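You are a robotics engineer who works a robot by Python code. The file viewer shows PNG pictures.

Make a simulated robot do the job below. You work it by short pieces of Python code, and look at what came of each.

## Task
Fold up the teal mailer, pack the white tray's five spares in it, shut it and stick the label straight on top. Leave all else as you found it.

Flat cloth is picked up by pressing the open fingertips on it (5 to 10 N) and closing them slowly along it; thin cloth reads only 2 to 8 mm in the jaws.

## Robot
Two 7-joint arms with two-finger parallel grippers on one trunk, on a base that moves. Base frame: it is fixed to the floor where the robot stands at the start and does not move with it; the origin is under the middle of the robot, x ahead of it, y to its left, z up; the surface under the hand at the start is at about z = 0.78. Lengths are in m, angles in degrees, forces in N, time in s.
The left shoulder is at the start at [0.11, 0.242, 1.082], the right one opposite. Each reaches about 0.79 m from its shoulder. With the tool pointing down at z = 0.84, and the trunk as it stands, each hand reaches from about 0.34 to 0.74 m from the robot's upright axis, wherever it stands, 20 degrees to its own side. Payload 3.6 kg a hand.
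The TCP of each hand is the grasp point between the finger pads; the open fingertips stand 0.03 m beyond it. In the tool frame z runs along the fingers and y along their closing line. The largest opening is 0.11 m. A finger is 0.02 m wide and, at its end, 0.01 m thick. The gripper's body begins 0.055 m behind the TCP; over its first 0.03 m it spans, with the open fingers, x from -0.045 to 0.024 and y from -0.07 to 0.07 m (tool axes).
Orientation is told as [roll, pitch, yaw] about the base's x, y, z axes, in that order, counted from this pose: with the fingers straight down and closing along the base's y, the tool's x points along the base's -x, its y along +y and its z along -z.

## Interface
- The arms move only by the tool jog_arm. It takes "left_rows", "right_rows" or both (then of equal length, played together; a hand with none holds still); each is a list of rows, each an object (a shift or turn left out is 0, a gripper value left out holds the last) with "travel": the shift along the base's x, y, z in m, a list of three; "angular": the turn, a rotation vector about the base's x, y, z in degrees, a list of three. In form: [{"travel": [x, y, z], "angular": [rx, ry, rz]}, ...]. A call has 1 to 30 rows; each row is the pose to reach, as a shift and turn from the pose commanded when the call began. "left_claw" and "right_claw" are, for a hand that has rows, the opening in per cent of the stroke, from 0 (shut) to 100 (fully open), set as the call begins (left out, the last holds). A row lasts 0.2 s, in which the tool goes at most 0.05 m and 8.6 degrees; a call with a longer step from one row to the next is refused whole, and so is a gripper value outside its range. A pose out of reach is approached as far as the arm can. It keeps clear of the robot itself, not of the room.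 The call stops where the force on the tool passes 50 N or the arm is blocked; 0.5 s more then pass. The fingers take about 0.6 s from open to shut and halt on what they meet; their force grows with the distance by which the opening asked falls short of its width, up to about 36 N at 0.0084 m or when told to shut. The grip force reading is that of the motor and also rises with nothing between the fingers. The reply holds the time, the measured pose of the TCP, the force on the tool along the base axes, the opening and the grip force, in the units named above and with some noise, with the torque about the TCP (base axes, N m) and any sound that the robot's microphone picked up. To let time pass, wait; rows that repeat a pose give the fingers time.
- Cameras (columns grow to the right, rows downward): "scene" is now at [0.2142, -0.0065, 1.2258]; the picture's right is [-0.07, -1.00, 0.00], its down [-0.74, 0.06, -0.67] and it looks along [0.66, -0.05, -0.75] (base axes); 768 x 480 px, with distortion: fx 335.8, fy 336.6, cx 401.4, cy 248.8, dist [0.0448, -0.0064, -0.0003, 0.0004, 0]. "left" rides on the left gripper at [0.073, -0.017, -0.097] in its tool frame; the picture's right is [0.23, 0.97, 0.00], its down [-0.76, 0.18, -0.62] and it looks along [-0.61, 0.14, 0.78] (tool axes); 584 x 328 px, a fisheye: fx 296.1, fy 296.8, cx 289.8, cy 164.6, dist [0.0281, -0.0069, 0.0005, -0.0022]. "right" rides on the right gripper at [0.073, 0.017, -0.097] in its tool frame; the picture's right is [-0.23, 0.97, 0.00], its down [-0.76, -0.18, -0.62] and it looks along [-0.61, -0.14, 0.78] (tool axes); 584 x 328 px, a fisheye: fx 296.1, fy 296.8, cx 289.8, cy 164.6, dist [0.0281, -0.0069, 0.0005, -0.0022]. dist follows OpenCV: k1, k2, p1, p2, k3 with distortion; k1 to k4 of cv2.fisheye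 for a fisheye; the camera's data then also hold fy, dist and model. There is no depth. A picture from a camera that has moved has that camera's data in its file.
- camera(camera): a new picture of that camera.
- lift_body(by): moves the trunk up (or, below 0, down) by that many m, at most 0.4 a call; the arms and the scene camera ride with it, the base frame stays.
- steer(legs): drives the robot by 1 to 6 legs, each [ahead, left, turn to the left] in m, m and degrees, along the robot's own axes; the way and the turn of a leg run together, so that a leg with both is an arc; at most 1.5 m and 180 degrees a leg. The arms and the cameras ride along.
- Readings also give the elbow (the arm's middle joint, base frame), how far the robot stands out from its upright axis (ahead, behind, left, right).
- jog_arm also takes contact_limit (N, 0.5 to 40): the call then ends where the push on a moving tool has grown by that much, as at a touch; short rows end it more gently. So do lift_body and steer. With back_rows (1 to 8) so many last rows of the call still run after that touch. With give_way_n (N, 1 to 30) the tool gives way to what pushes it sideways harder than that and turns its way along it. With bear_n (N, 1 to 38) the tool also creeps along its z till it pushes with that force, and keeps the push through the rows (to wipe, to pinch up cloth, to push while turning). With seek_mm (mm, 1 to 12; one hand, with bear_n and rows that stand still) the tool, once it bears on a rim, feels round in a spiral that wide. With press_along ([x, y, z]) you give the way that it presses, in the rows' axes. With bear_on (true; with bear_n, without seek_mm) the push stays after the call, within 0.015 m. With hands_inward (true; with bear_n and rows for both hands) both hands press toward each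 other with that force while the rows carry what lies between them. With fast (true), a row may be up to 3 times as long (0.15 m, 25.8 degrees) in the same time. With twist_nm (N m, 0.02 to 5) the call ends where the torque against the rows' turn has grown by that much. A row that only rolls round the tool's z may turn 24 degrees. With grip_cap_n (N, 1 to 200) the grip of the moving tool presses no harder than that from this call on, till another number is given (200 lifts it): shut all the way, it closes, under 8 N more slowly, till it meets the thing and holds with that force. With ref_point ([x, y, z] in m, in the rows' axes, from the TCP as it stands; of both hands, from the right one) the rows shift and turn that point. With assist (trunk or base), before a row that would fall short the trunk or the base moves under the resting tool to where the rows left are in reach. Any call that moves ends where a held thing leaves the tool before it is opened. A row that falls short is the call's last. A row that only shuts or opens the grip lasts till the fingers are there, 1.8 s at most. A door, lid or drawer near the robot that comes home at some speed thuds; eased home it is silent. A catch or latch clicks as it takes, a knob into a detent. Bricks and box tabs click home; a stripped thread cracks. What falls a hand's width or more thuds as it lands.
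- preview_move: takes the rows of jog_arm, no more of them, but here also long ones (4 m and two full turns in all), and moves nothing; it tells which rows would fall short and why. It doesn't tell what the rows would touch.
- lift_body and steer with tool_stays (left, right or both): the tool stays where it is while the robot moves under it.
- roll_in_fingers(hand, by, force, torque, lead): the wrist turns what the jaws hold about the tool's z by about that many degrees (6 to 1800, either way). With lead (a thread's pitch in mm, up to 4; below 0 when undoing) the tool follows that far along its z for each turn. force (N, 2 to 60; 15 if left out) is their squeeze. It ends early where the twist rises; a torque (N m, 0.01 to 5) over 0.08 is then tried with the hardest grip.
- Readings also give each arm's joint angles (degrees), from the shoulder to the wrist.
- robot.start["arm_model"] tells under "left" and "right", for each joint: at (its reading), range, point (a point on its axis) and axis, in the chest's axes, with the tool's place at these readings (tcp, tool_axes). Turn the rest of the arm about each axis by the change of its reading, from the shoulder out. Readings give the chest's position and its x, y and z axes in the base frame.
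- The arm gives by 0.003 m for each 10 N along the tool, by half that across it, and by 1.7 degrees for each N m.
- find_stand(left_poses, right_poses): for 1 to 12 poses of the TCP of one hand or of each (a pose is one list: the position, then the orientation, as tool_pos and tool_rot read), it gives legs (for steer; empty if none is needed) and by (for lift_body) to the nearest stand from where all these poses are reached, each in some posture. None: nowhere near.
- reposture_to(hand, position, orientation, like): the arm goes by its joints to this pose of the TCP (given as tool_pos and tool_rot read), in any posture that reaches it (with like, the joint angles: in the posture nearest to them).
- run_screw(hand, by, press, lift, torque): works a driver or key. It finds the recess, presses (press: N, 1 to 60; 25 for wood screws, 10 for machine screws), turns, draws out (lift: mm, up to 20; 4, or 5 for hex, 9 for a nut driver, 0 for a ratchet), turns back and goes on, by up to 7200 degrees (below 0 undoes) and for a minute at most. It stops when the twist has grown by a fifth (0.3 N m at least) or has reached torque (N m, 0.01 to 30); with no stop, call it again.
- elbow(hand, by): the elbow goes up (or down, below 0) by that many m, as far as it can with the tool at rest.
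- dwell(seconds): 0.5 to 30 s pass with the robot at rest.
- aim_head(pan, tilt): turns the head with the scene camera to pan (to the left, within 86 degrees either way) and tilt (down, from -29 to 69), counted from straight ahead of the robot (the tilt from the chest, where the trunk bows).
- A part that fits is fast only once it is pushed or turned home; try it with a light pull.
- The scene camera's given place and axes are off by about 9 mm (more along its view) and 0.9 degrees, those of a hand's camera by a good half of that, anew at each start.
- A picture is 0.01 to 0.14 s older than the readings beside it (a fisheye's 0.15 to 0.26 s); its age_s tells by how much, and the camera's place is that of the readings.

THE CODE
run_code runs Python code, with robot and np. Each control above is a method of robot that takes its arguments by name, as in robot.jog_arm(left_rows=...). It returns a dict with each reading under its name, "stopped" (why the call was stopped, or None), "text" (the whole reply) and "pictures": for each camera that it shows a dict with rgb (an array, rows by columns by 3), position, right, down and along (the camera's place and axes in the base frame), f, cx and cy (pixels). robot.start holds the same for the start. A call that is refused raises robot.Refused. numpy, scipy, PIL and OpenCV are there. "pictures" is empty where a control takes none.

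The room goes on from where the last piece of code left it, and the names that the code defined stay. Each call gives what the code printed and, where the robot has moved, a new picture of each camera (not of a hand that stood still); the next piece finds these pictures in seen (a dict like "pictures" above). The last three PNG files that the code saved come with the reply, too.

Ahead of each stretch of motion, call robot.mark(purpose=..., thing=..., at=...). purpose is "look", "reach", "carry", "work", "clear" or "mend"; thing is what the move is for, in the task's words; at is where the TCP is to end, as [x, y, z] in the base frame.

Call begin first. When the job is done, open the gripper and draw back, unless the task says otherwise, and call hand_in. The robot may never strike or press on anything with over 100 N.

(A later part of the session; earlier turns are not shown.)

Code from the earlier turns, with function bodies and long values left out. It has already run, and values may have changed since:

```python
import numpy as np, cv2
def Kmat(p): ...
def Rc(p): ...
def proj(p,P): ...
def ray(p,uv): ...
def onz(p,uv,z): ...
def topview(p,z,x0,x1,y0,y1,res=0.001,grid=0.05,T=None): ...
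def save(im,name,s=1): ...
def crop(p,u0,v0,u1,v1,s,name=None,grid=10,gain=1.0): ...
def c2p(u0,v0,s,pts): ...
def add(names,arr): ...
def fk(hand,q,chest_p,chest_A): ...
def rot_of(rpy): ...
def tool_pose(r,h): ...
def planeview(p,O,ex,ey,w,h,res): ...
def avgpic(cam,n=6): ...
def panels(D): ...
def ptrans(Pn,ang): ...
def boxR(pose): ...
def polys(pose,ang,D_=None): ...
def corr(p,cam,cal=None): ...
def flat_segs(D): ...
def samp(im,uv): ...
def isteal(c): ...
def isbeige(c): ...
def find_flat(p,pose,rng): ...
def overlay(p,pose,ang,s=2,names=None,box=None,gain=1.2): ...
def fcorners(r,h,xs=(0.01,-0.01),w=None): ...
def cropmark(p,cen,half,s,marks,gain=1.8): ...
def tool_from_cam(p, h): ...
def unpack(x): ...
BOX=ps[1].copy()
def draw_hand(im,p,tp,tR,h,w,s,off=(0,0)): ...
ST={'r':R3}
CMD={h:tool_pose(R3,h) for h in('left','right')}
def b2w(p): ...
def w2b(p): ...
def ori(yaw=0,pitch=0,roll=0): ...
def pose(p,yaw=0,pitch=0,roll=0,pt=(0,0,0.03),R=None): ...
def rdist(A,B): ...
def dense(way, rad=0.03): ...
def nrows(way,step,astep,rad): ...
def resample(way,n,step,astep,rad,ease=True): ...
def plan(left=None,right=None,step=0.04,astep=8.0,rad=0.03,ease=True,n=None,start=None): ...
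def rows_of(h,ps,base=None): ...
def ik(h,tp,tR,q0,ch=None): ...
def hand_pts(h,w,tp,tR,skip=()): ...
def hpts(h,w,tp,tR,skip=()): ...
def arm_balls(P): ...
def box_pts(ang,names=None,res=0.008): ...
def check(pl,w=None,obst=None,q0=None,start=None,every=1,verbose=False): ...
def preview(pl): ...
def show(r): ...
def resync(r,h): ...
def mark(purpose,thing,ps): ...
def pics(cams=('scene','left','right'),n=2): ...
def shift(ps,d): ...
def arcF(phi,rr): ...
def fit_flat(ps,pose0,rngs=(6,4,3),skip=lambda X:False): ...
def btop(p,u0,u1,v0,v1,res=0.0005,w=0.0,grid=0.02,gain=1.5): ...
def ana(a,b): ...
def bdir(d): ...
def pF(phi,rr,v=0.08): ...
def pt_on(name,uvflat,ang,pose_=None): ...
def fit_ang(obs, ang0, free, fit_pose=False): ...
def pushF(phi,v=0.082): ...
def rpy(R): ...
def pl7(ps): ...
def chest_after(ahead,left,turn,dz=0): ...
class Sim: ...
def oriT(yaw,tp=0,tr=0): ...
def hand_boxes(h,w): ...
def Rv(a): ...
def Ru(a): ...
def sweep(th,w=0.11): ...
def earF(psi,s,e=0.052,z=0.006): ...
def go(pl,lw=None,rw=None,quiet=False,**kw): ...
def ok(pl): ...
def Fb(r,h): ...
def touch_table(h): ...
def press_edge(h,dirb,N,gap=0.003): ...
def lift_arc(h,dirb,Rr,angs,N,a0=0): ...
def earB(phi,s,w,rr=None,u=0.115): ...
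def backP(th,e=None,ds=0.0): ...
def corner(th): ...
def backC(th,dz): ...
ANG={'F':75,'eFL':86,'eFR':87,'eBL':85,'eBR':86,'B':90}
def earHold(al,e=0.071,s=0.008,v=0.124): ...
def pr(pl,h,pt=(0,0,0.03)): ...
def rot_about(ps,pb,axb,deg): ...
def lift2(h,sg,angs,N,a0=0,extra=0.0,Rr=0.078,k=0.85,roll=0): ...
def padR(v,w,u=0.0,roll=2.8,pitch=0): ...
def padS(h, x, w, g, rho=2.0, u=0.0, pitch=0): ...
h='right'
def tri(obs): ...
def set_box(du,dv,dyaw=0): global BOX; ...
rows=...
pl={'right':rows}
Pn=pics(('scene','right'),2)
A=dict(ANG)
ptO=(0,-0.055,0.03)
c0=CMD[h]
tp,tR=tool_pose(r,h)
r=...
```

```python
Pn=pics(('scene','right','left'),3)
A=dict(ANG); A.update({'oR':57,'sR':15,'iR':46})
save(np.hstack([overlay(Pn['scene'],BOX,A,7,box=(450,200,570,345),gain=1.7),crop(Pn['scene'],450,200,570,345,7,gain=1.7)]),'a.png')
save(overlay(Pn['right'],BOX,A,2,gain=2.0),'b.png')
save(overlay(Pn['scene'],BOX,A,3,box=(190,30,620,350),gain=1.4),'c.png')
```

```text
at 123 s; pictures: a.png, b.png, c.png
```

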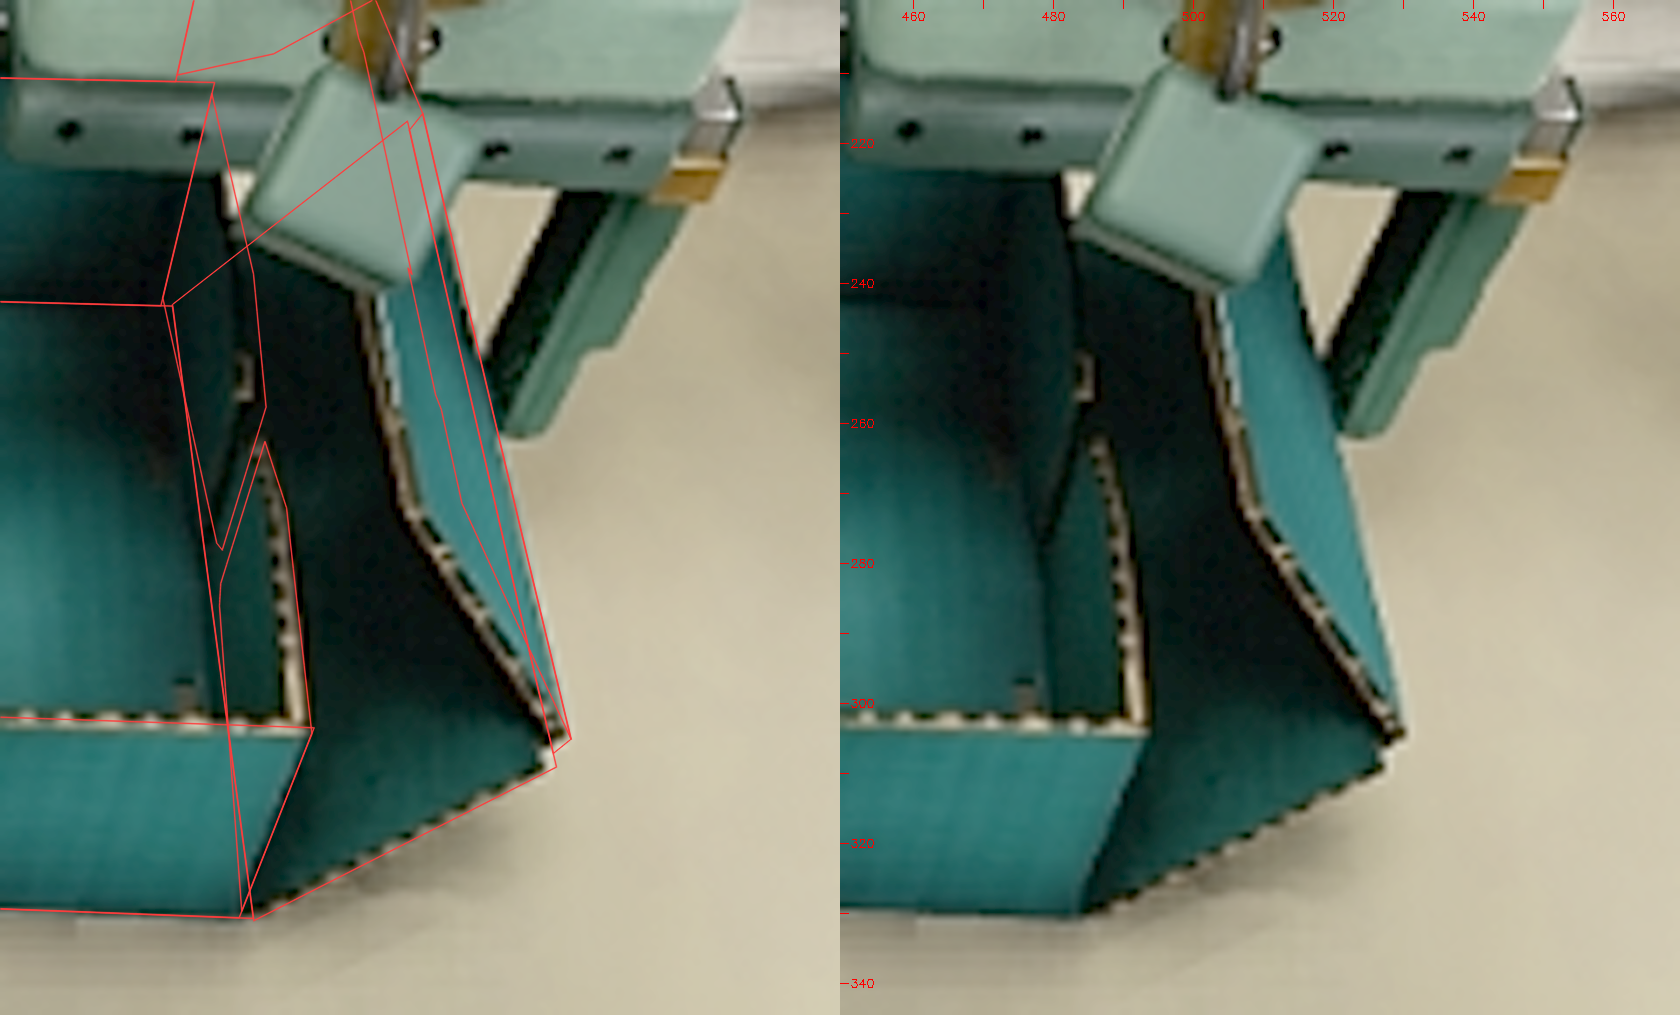

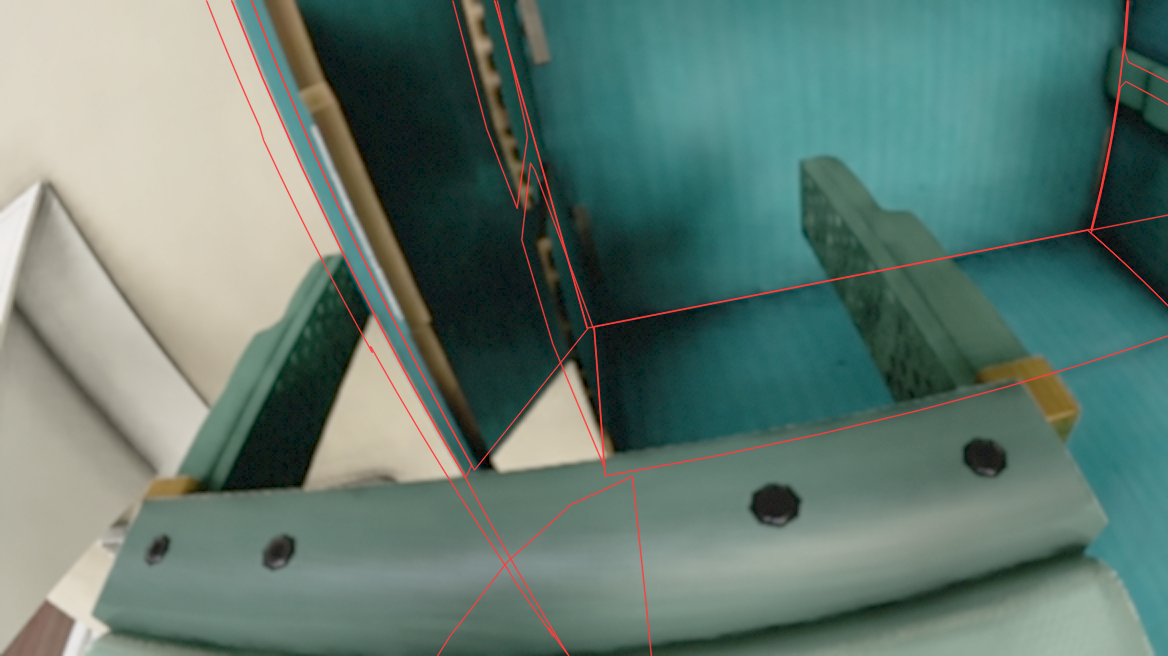

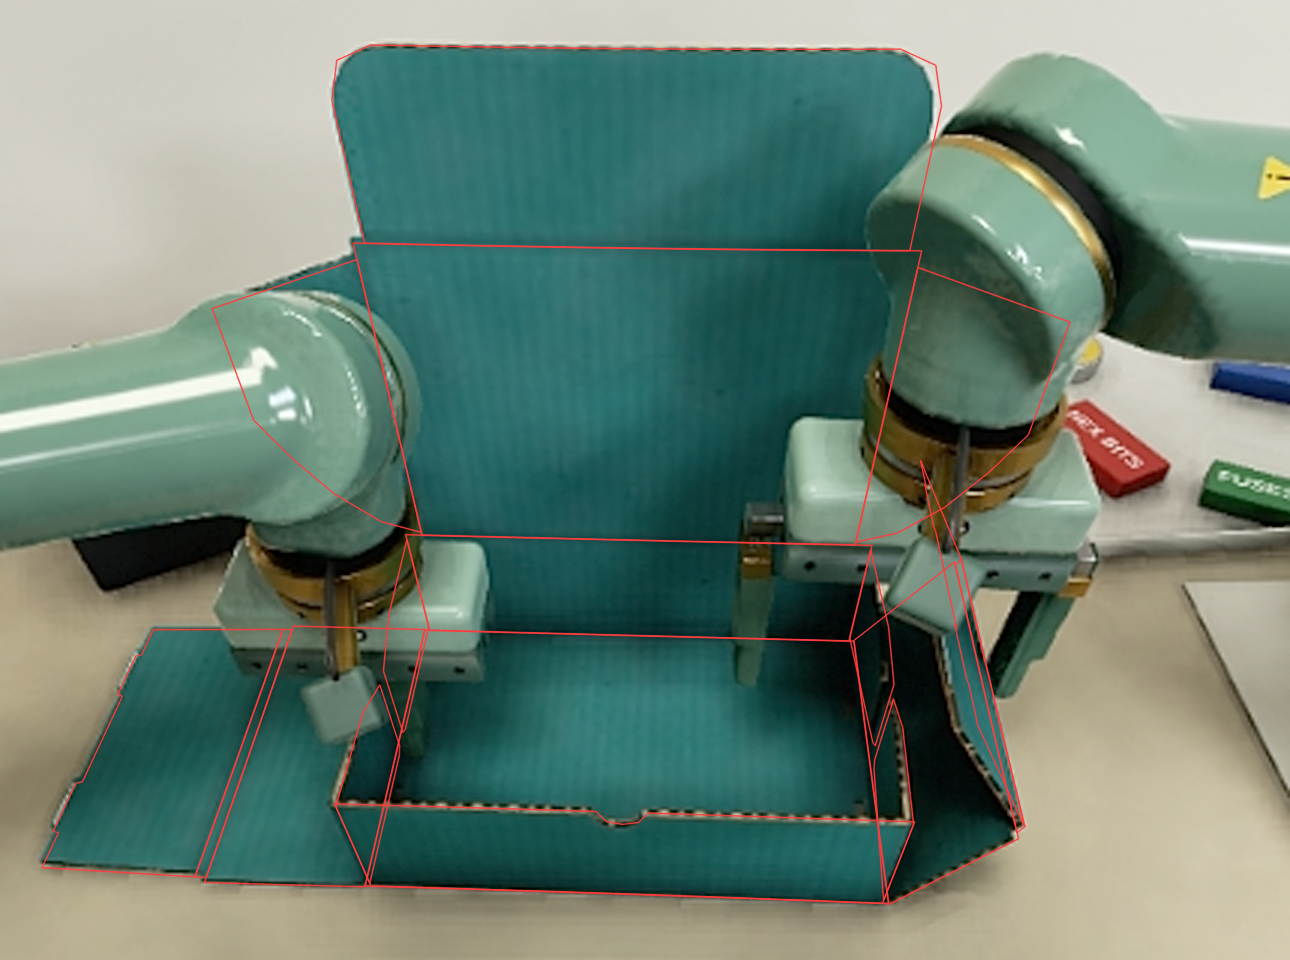

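```python
rows=[padS(h,x,w,0.11,rho,u=0.0) for x,w,rho in((-0.036,0.0645,2.5),(-0.026,0.063,6),(-0.017,0.064,13),(-0.011,0.0655,21),(-0.007,0.067,29),(-0.0045,0.068,37),(-0.003,0.068,42))]
pl={'right':rows}; print(ok(pl)); q=check(pl,obst=box_pts(ANG,['F','B','lid','T','wR']))
mark('work','right side wall of the mailer',rows[-1])
r=go(pl)
Pn=pics(('scene','right','left'),3)
A=dict(ANG); A.update({'oR':88,'sR':15,'iR':55})
save(np.hstack([overlay(Pn['scene'],BOX,A,6,box=(420,170,560,345),gain=1.7),crop(Pn['scene'],420,170,560,345,6,gain=1.7)]),'a.png')
```

```text
True
7 rows {'l_ik': (-0.0, 6), 'r_ik': (-0.0, 6), 'board': (0.077, 6), 'r_obst': (0.028, 0), 'r_fing': (0.072, 0), 'r_low': (0.131, 6), 'hands': (0.09, 3)} {'right': [85, 46, -70, 106, -99, 74, -146]}
left tip [  1.3 121.8   0.8] yaw,roll,pitch [ 0.1  0.  -0.5] F [-1.2  1.6 25.2] M [ 0.08  0.31 -0.13] w 0.0027 35.6 q [92, 32, -88, 98, 112, -105, 98]
right tip [ -1.3 -88.6 106.8] yaw,roll,pitch [ 0.2 41.5 -0.1] F [ 0.2 -1.   0.4] M [-0.08  0.03  0.02] w 0.1101 0.1 q [86, 47, -71, 107, -99, 74, -146]
None | time_s: 124.5 ; right joints allow a turn about the tool's z of: [350.0, -20.0] ; stops so far: 1, the hardest at 57 N
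at 125 s; pictures: scene, right, a.png
```

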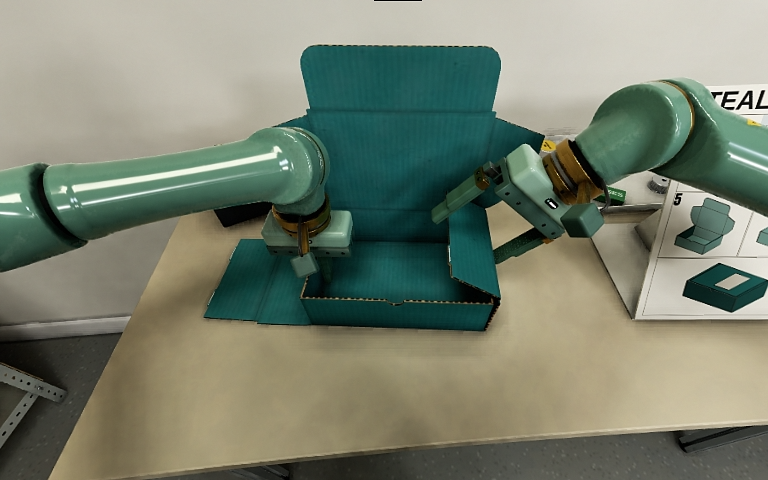

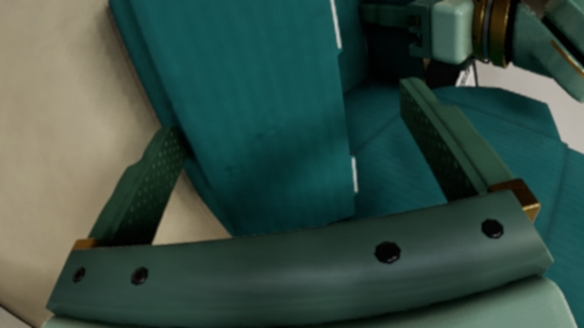

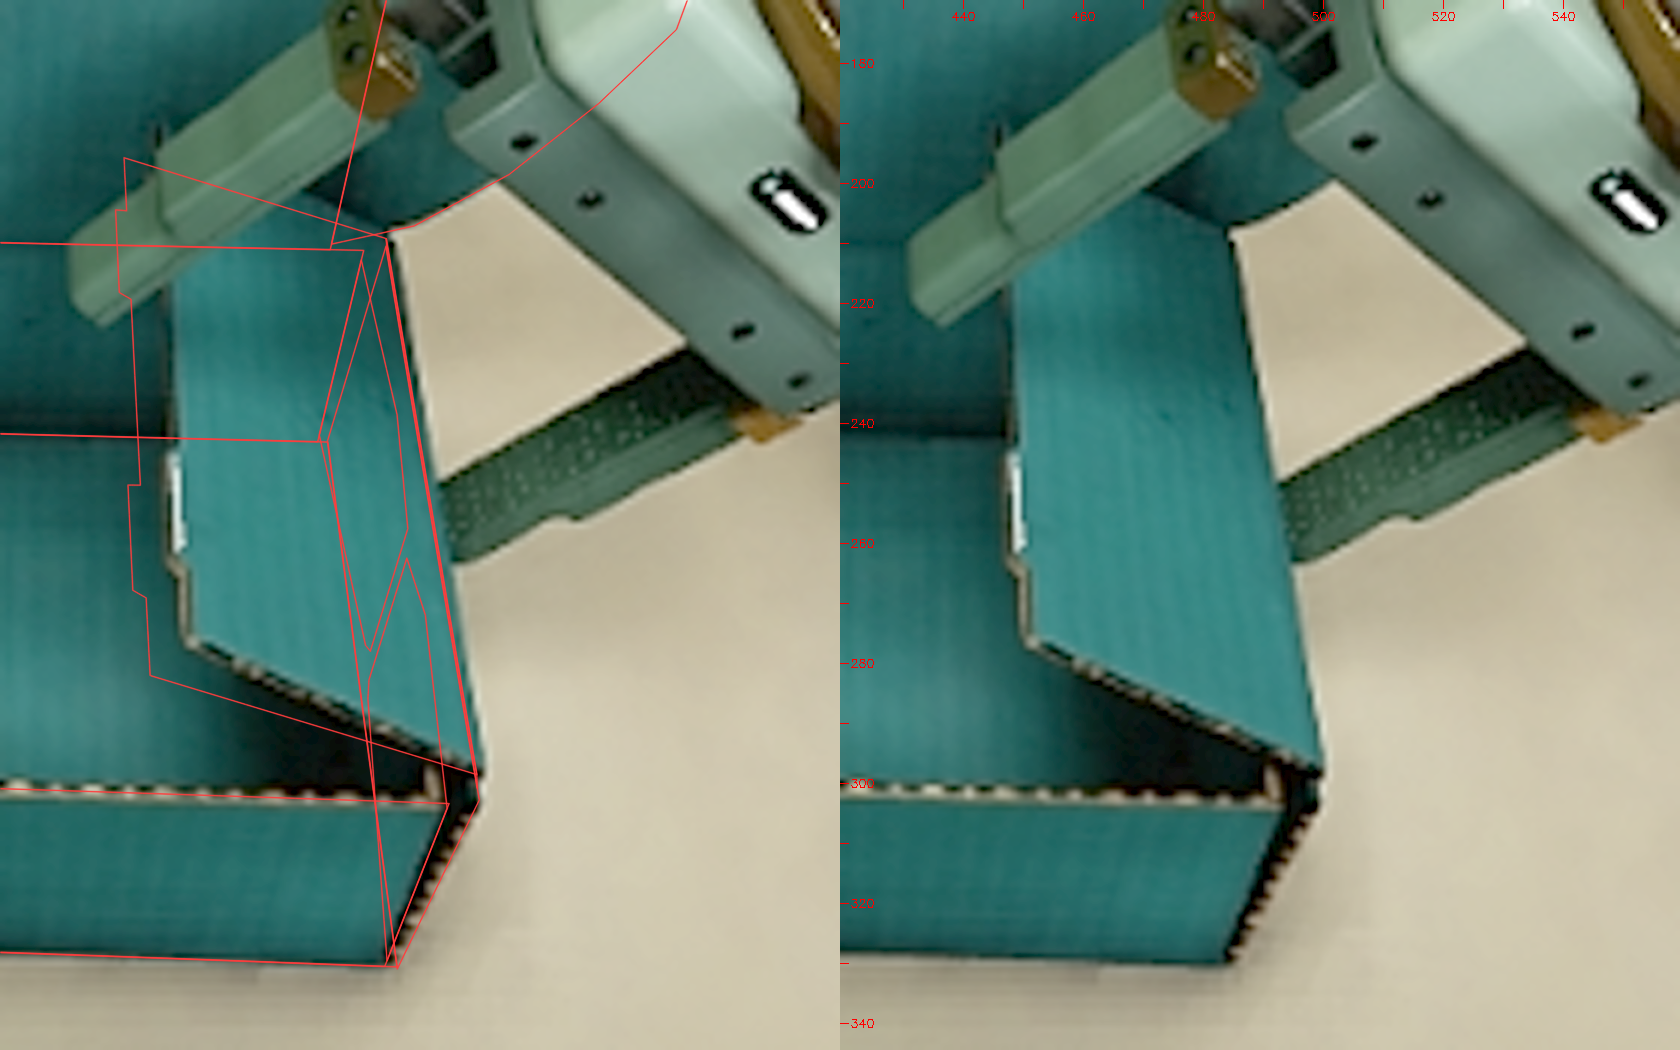

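```python
S,Rr=Pn['scene'],Pn['right']
save(crop(Rr,280,0,460,240,5,gain=2.0),'b.png')
save(crop(Pn['left'],0,0,300,328,3,gain=2.0),'c.png')
def onplane(p,uv,axis,val):
    d=ray(p,uv)[0]@boxR(BOX); o=w2b(np.array(p['position'])); return o+d*(val-o[axis])/d[axis]
print('edge front corner',onplane(S,(451.2,276.3),0,-0.0772+0.001).round(4))
print('tab end',onplane(S,(447.6,245),0,-0.029+0.001).round(4))
print('fold front',onplane(S,(499,298.5),0,-0.080+0.001).round(4),'outer top',onplane(S,(498.5,303.5),0,-0.0829+0.001).round(4),'base',onplane(S,(485,330),0,-0.0829+0.001).round(4))
print('wall top corner',onplane(S,(493,303),0,-0.0824+0.001).round(4))
```

```text
edge front corner [-0.0762 -0.0644  0.1225]
tab end [-0.028  -0.0626  0.1223]
fold front [-0.079  -0.128   0.0817] outer top [-0.0819 -0.1285  0.0745] base [-0.0819 -0.1249  0.001 ]
wall top corner [-0.0814 -0.1217  0.0745]
at 125 s; pictures: b.png, c.png
```

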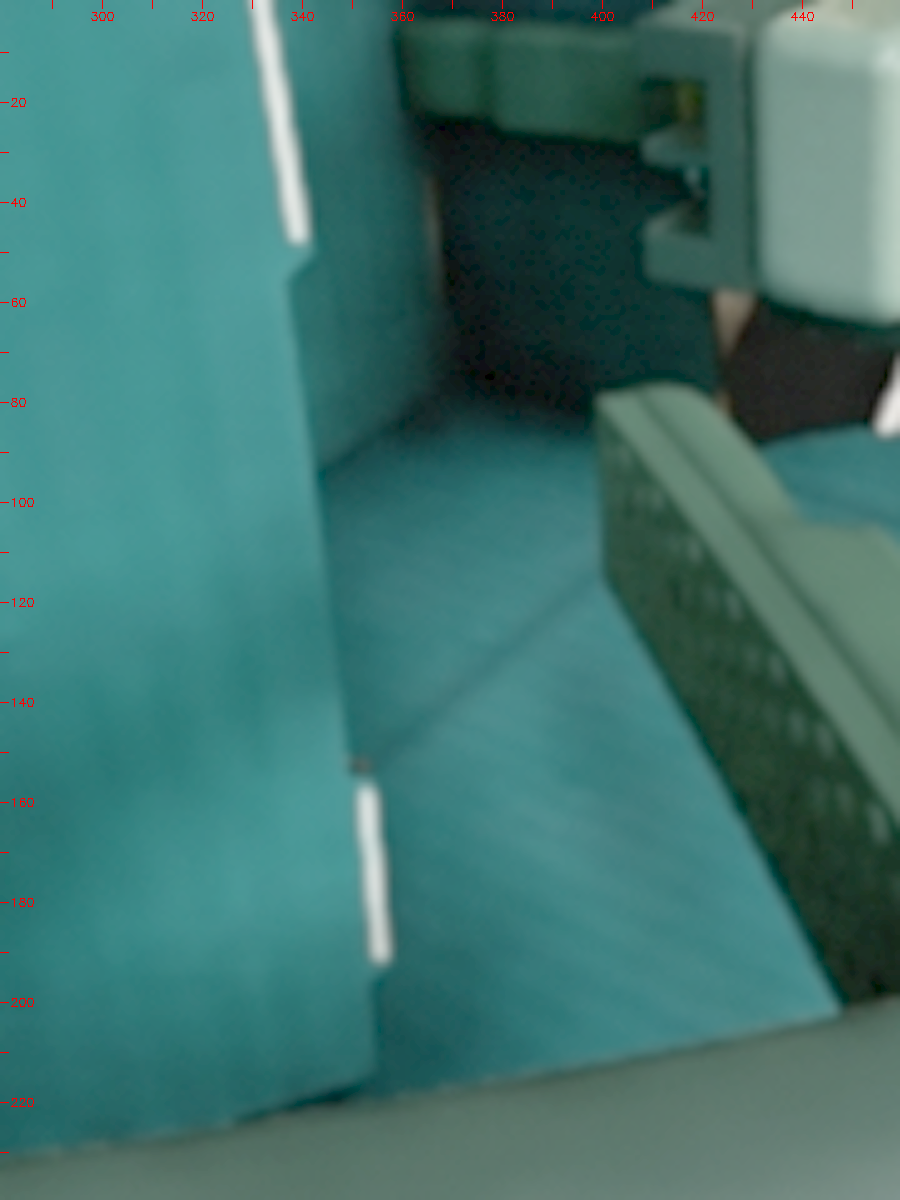

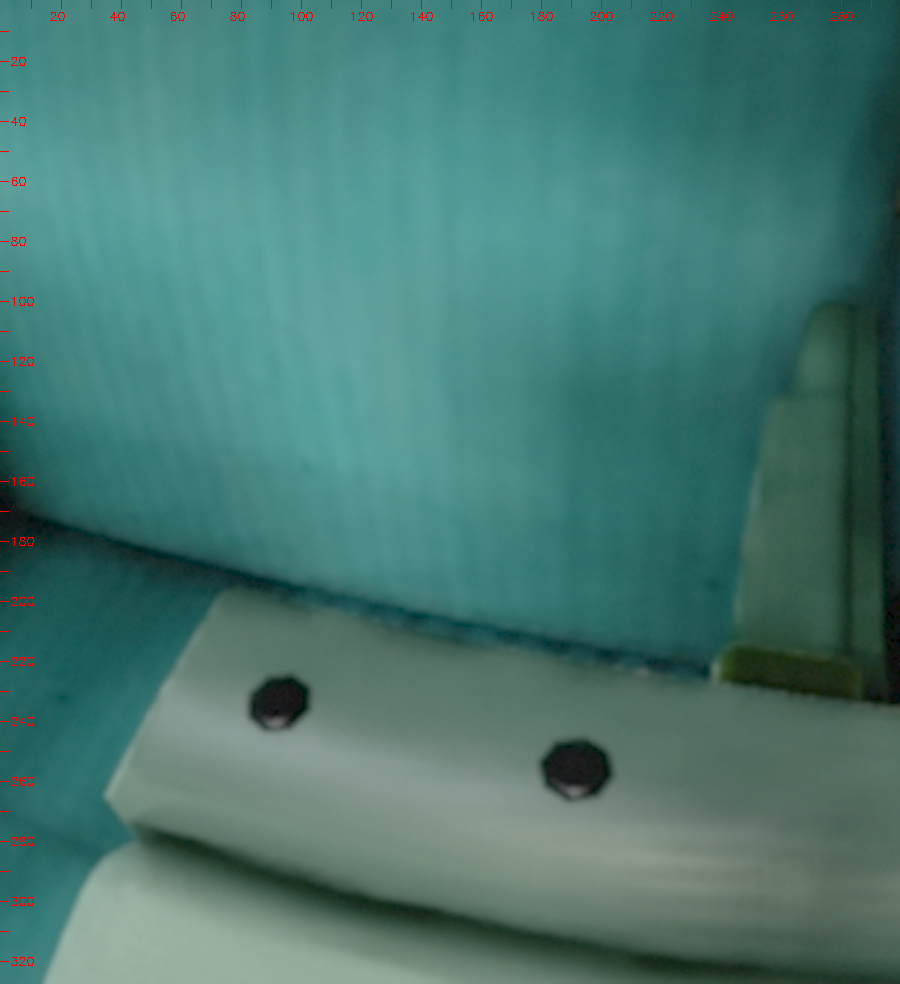

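```python
gF=0.045
pl={'right':[padS(h,-0.002,0.068,0.11,49)]}; print(ok(pl))
q=check({'right':[padS(h,-0.002,0.068,gF,49)]},w={'right':gF},obst=box_pts(ANG,['F','B','lid','T','wR']))
mark('work','right inner wall of the mailer',padS(h,-0.003,0.06,gF,33))
r=go(pl,quiet=True)
rows=[padS(h,-0.003,0.068,g,49) for g in (0.088,0.062,gF)]
r=go({'right':rows},rw=gF,grip_cap_n=10)
```

```text
True
Traceback (most recent call last):
  File "code13", line 73, in hpts
    if k not in _HP: _HP[k]=hand_pts(h,w,np.zeros(3),np.eye(3),skip)
                            ~~~~~~~~^^^^^^^^^^^^^^^^^^^^^^^^^^^^^^^^
  File "code13", line 62, in hand_pts
    for c_,hs,R_,n in hand_boxes(h,w):
                      ~~~~~~~~~~^^^^^
  File "code28", line 10, in hand_boxes
    Rr=(Rc(P0[h])@tool_pose(S,h)[1]).T
                  ~~~~~~~~~^^^^^
  File "code7", line 4, in tool_pose
    def tool_pose(r,h): return np.array(r[h+'_tool_pos']),rot_of(r[h+'_tool_rot'])
                                        ~^^^^^^^^^^^^^^^
KeyError: 'right_tool_pos'
at 125 s; pictures: scene
```

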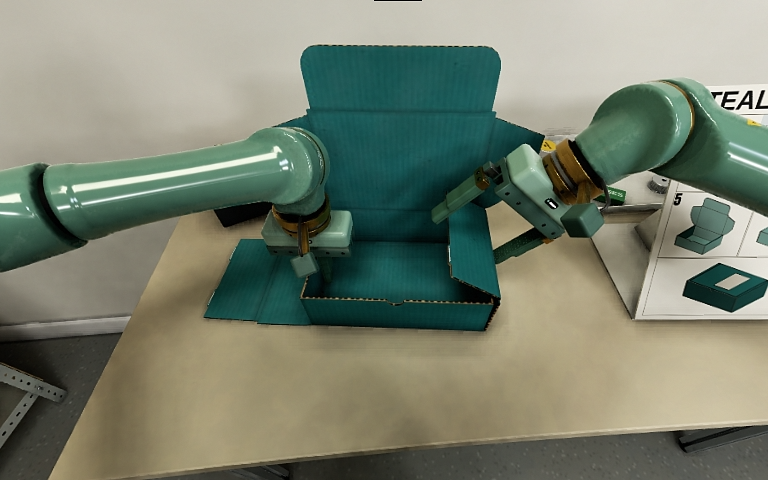

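```python
S=robot.start
import types,dis
mine=set('S Rr A B2 X e a b nm im im2 G0 G1 G2 E0 S0 way rows test h c c0 n q tp tR p0 f k r pl pl2 Pn'.split())
def gl(code):
    out={i.argval for i in dis.get_instructions(code) if i.opname=='LOAD_GLOBAL'}
    for k_ in code.co_consts:
        if isinstance(k_,types.CodeType): out|=gl(k_)
    return out
for name_,fn_ in list(globals().items()):
    if isinstance(fn_,types.FunctionType) and fn_.__code__.co_filename.startswith('code'):
        u_=gl(fn_.__code__)&mine
        if u_: print(name_,u_)
q=check({'right':[padS(h,-0.002,0.068,gF,49)]},w={'right':gF},obst=box_pts(ANG,['F','B','lid','T','wR']))
```

```text
tool_from_cam {'S'}
hand_boxes {'S'}
arcF {'E0'}
_hb {'S'}
backC {'p0'}
1 rows {'l_ik': (-0.0, 0), 'r_ik': (-0.0, 0), 'board': (0.034, 0), 'r_obst': (0.036, 0), 'r_fing': (0.072, 0), 'r_low': (0.099, 0), 'hands': (0.157, 0)} {'right': [77, 52, -67, 105, -90, 68, -156]}
at 125 s; pictures: none, as the robot has not moved
```

```python
pl={'right':[padS(h,-0.002,0.068,0.11,48)]}
mark('work','right inner wall of the mailer',padS(h,-0.003,0.06,gF,33))
r=go(pl,quiet=True)
rows=[padS(h,-0.003,0.068,g,rho) for g,rho in ((0.088,48),(0.062,47),(gF,44))]
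r=go({'right':rows},rw=gF,grip_cap_n=10)
Pn=pics(('scene',),2); save(crop(Pn['scene'],420,170,580,345,6,gain=1.7),'a.png')
```

```text
left tip [  1.4 121.9   0.8] yaw,roll,pitch [ 0.1 -0.1 -0.5] F [-1.7  0.7 25.4] M [-0.03 -0.06 -0.11] w 0.0027 36.1 q [92, 32, -88, 98, 112, -105, 98]
right tip [   0.5 -112.5   82.2] yaw,roll,pitch [-0.  44.2  0.1] F [-0.9 -0.1 -0.4] M [-0.05  0.01  0.  ] w 0.0952 0.3 q [80, 51, -70, 106, -95, 71, -153]
None | time_s: 126.1 ; right joints allow a turn about the tool's z of: [330.0, -20.0] ; stops so far: 1, the hardest at 57 N
at 127 s; pictures: scene, right, a.png
```

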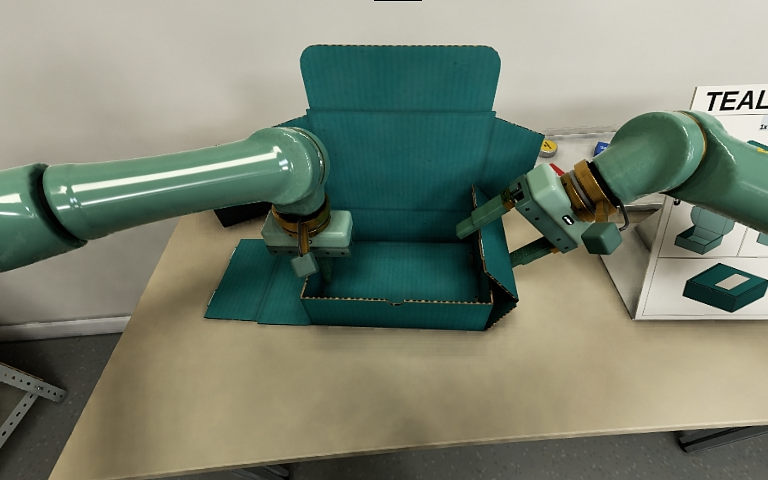

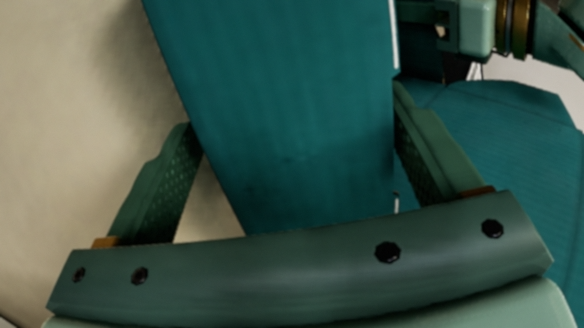

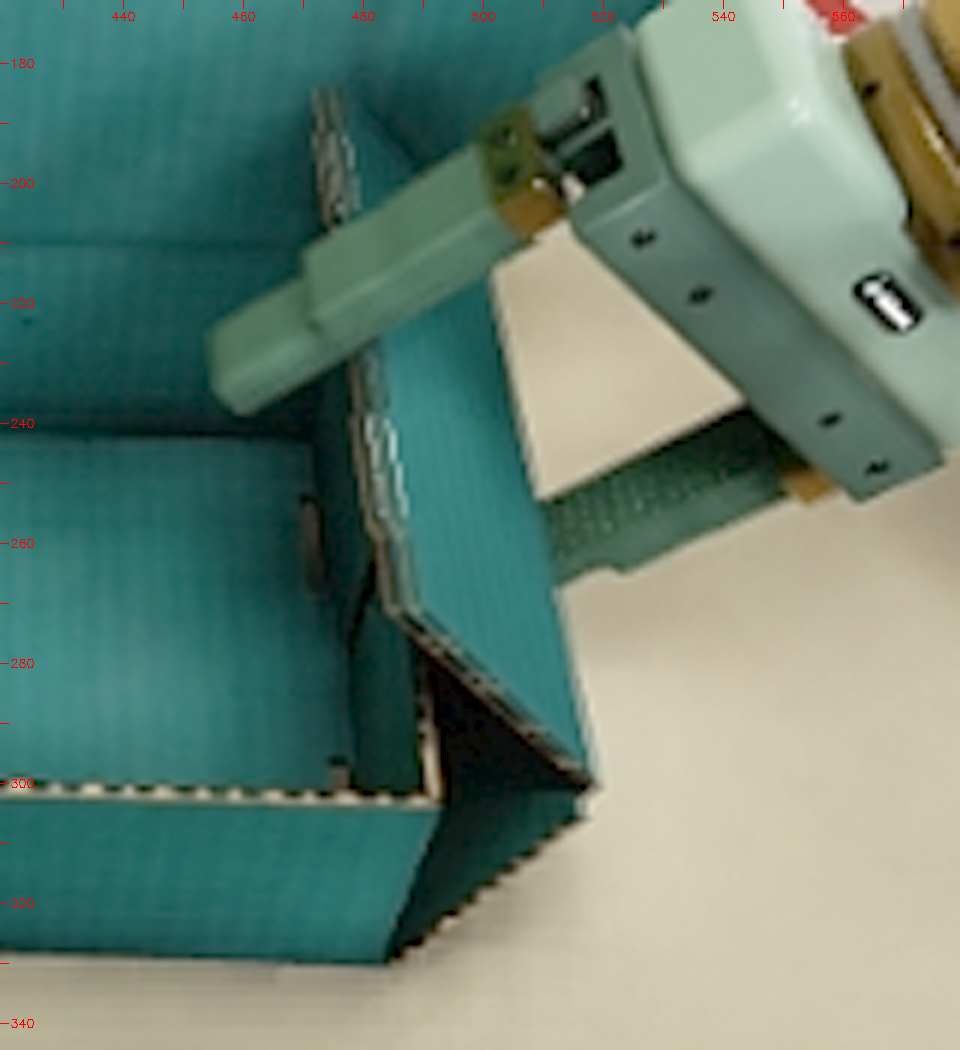

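```python
r=robot.dwell(seconds=0.5); ST['r']=r; show(r)
Pn=pics(('scene','right'),2); save(crop(Pn['scene'],420,170,580,345,6,gain=1.7),'a.png'); save(crop(Pn['right'],0,0,584,328,2,gain=1.7),'b.png')
```

```text
left tip [  1.3 121.8   0.8] yaw,roll,pitch [ 0.1 -0.2 -0.4] F [-2.4  1.8 25.4] M [-0.04  0.09 -0.08] w 0.0027 36.2 q [92, 32, -88, 98, 112, -105, 98]
right tip [   0.6 -113.2   82.2] yaw,roll,pitch [-0.2 43.6  0.2] F [ 0.5 -2.5  0.1] M [-0.26  0.05  0.01] w 0.0869 7.1 q [81, 50, -70, 106, -96, 72, -152]
None | time_s: 127.2 ; stops so far: 1, the hardest at 57 N
at 127 s; pictures: scene, a.png, b.png
```

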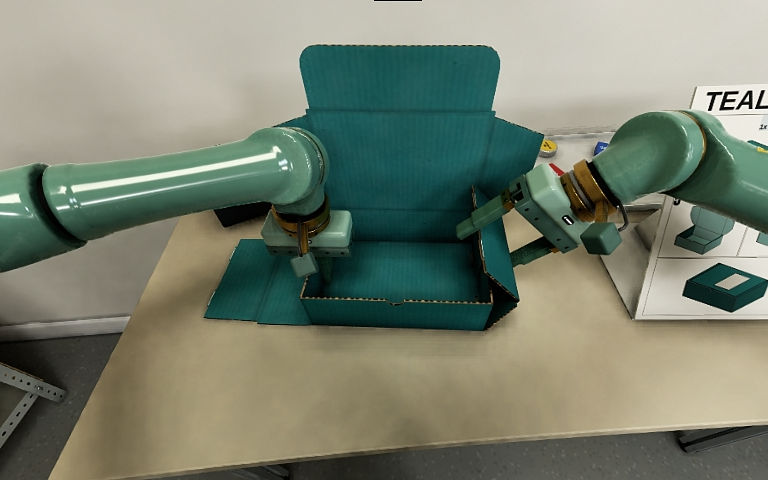

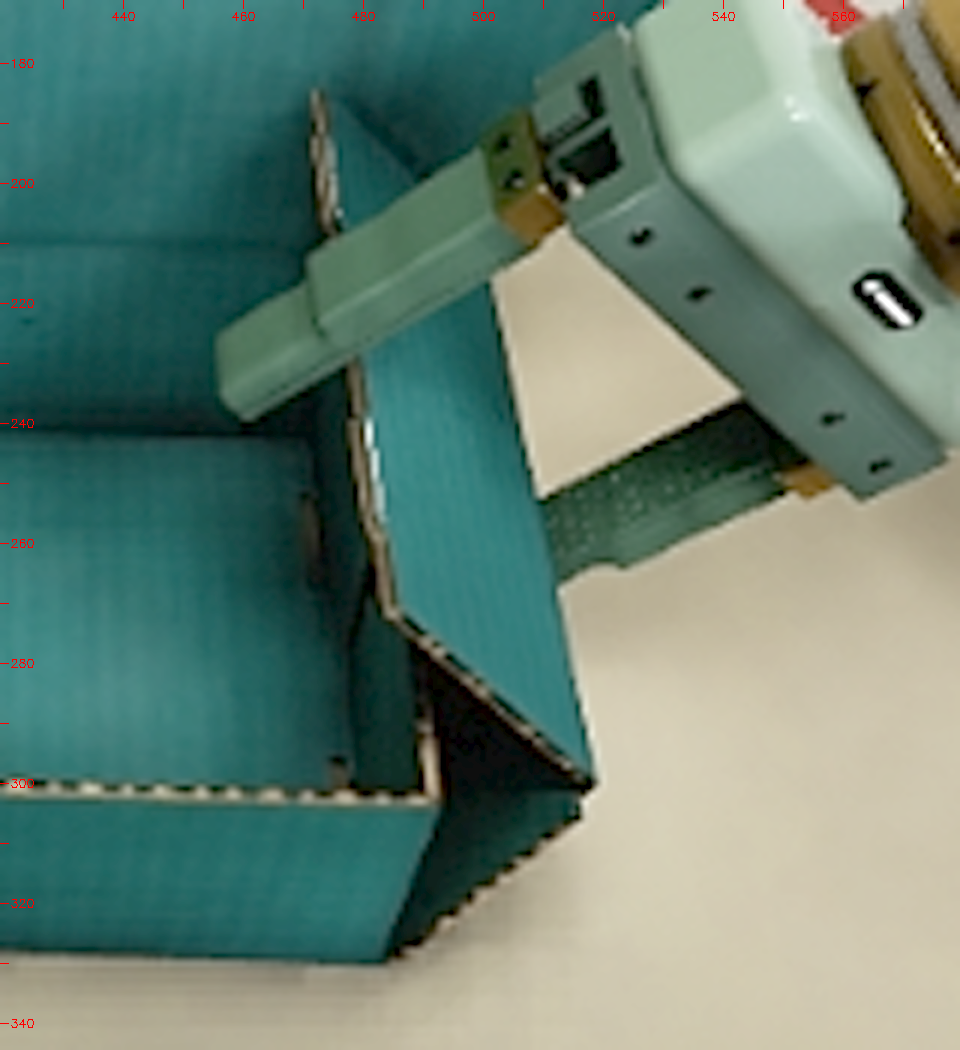

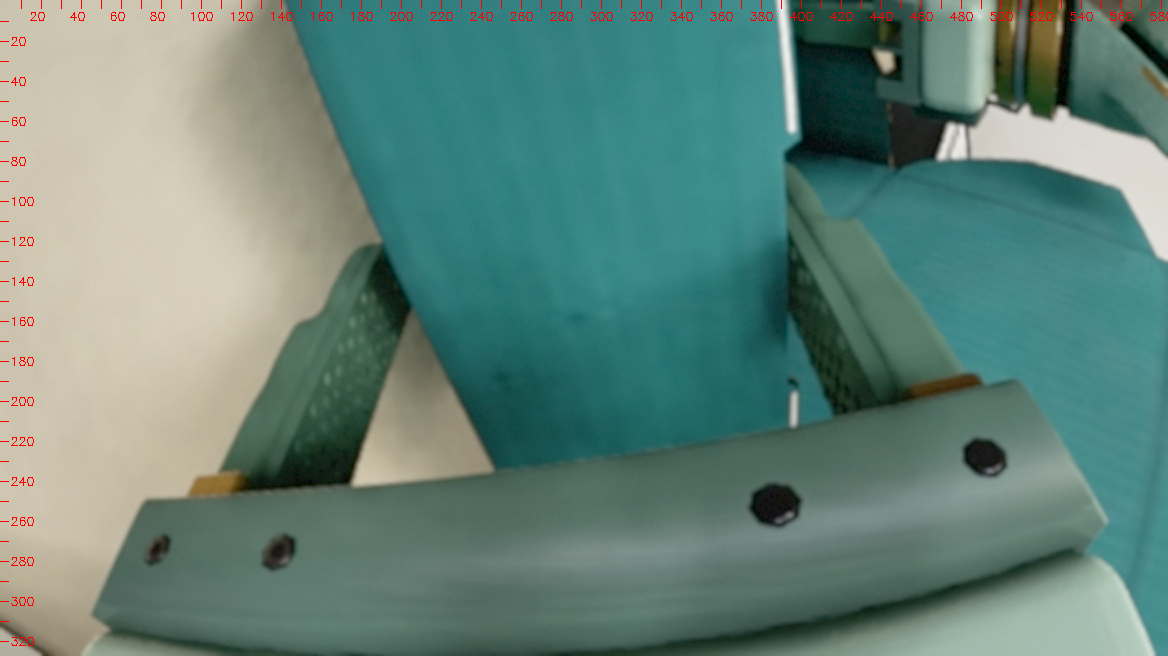

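```python
resync(ST['r'],h)
T1=padS(h,-0.0095,0.060,0.10,52)
pl=plan(right=[T1],step=0.012,astep=5); print(ok(pl)); pr(pl,h,(0,-0.05,0.03)); q=check(pl,w={'right':0.10},obst=box_pts(ANG,['F','B','lid','T','wR']))
mark('mend','right inner wall of the mailer',T1)
r=go(pl,rw=0.10,grip_cap_n=200)
Pn=pics(('scene',),2); save(crop(Pn['scene'],420,170,580,345,6,gain=1.7),'a.png')
```

```text
True
[   0.3 -142.    53.6] [-0. 48.  0.]
[   0.  -135.5   60. ] [ 0. 52.  0.]
2 rows {'l_ik': (-0.0, 1), 'r_ik': (-0.0, 1), 'board': (0.036, 1), 'r_obst': (0.036, 0), 'r_fing': (0.072, 0), 'r_low': (0.106, 0), 'hands': (0.133, 0)} {'right': [77, 51, -65, 106, -88, 67, -156]}
left tip [  1.4 121.9   0.8] yaw,roll,pitch [ 0.1 -0.1 -0.4] F [-2.9  1.7 25.4] M [ 0.03  0.05 -0.05] w 0.0027 36.2 q [92, 32, -88, 98, 112, -105, 98]
right tip [  -2.1 -106.1   99.3] yaw,roll,pitch [ 0.1 52.3  0.5] F [-0.5 -1.9 -1.2] M [-0.14  0.03 -0.03] w 0.0999 1.0 q [76, 52, -65, 106, -88, 67, -156]
None | time_s: 127.9 ; right joints allow a turn about the tool's z of: [330.0, -10.0] ; stops so far: 1, the hardest at 57 N
at 128 s; pictures: scene, right, a.png
```

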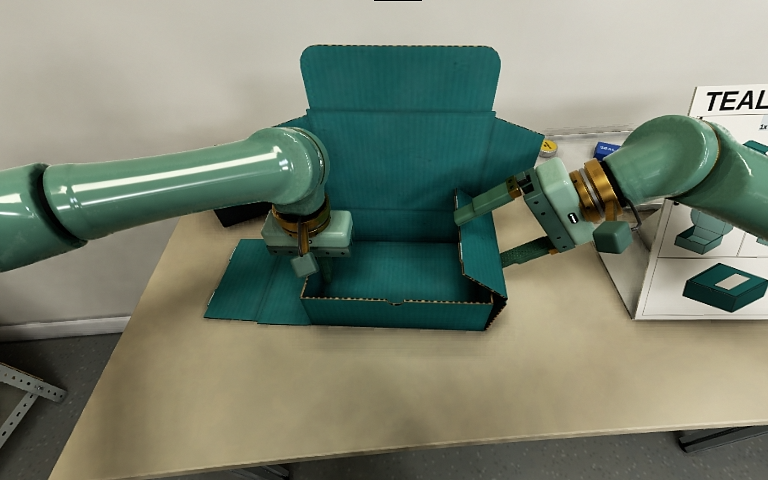

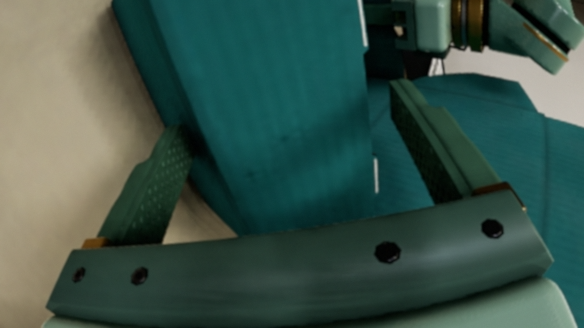

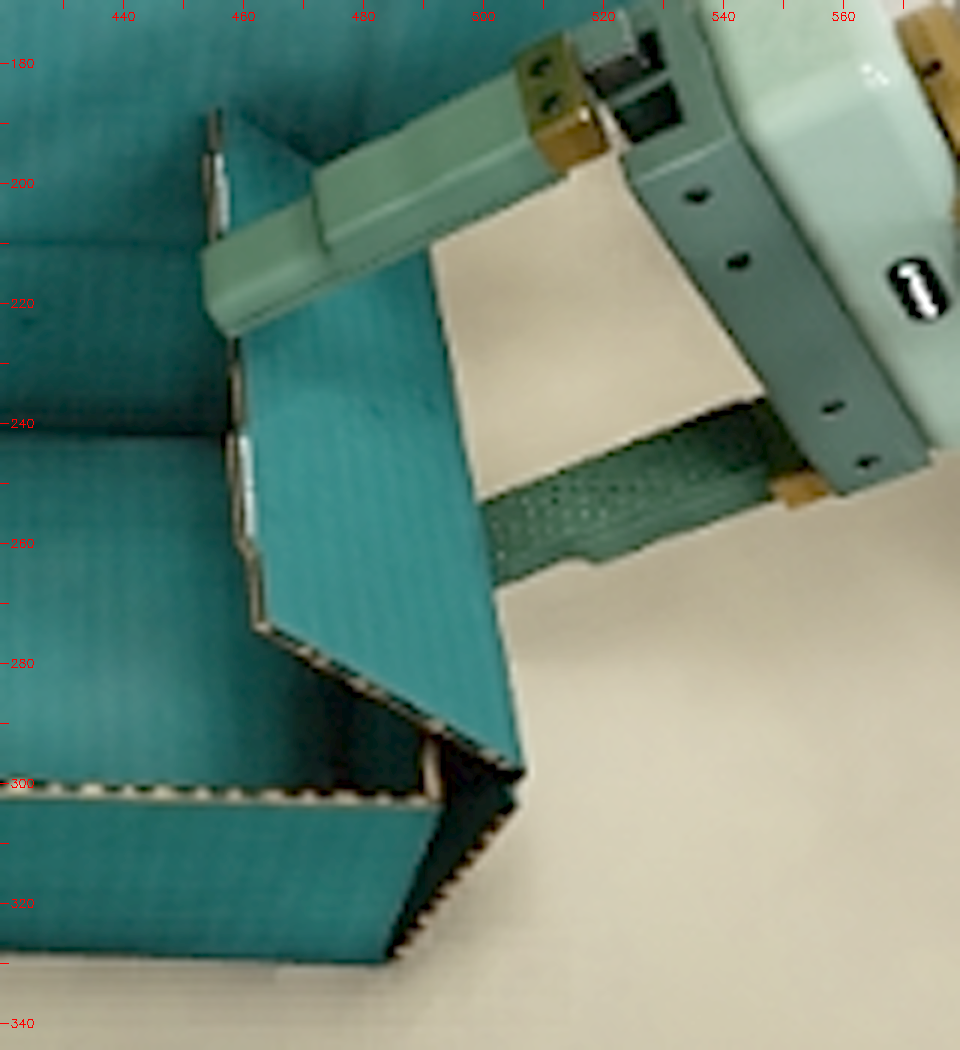

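```python
mark('work','right inner wall of the mailer',padS(h,-0.003,0.06,0.048,30))
c=CMD[h]
r=go({h:[c]},rw=0.072)
if r['right_grip_width']<0.076:
    rows=[padS(h,x,w,0.072,rho) for x,w,rho in((-0.006,0.065,46),(-0.0115,0.059,39))]
    r=go({h:rows},quiet=True)
    rows=[padS(h,x,w,0.048,rho) for x,w,rho in((-0.0025,0.0655,37),(-0.0025,0.062,30))]
    r=go({h:rows},rw=0.048)
Pn=pics(('scene',),3); save(crop(Pn['scene'],420,170,580,345,6,gain=1.7),'a.png')
```

```text
left tip [  1.3 121.9   0.8] yaw,roll,pitch [ 0.1 -0.2 -0.4] F [-1.3  1.9 25.8] M [-0.06  0.4  -0.08] w 0.0027 35.8 q [92, 32, -88, 98, 112, -105, 98]
right tip [  -1.3 -105.9   97.9] yaw,roll,pitch [-0.  52.2  0.4] F [ 0.4 -1.2 -0.4] M [-0.05  0.02  0.  ] w 0.0722 0.9 q [76, 52, -65, 106, -88, 67, -156]
None | time_s: 128.5 ; right joints allow a turn about the tool's z of: [330.0, -10.0] ; stops so far: 1, the hardest at 57 N
left tip [  1.4 121.8   0.7] yaw,roll,pitch [-0.  -0.  -0.4] F [-2.1  1.  26.2] M [ 0.07  0.1  -0.1 ] w 0.0027 36.0 q [92, 32, -88, 98, 112, -105, 98]
right tip [  -1.2 -108.2   73.7] yaw,roll,pitch [-0.1 30.4  0.3] F [-0.1 -1.2  0.6] M [-0.01 -0.02  0.03] w 0.0478 0.3 q [89, 45, -77, 106, -107, 81, -144]
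None | time_s: 130.4 ; right joints allow a turn about the tool's z of: [350.0, -30.0] ; stops so far: 1, the hardest at 57 N
at 130 s; pictures: scene, right, a.png
```

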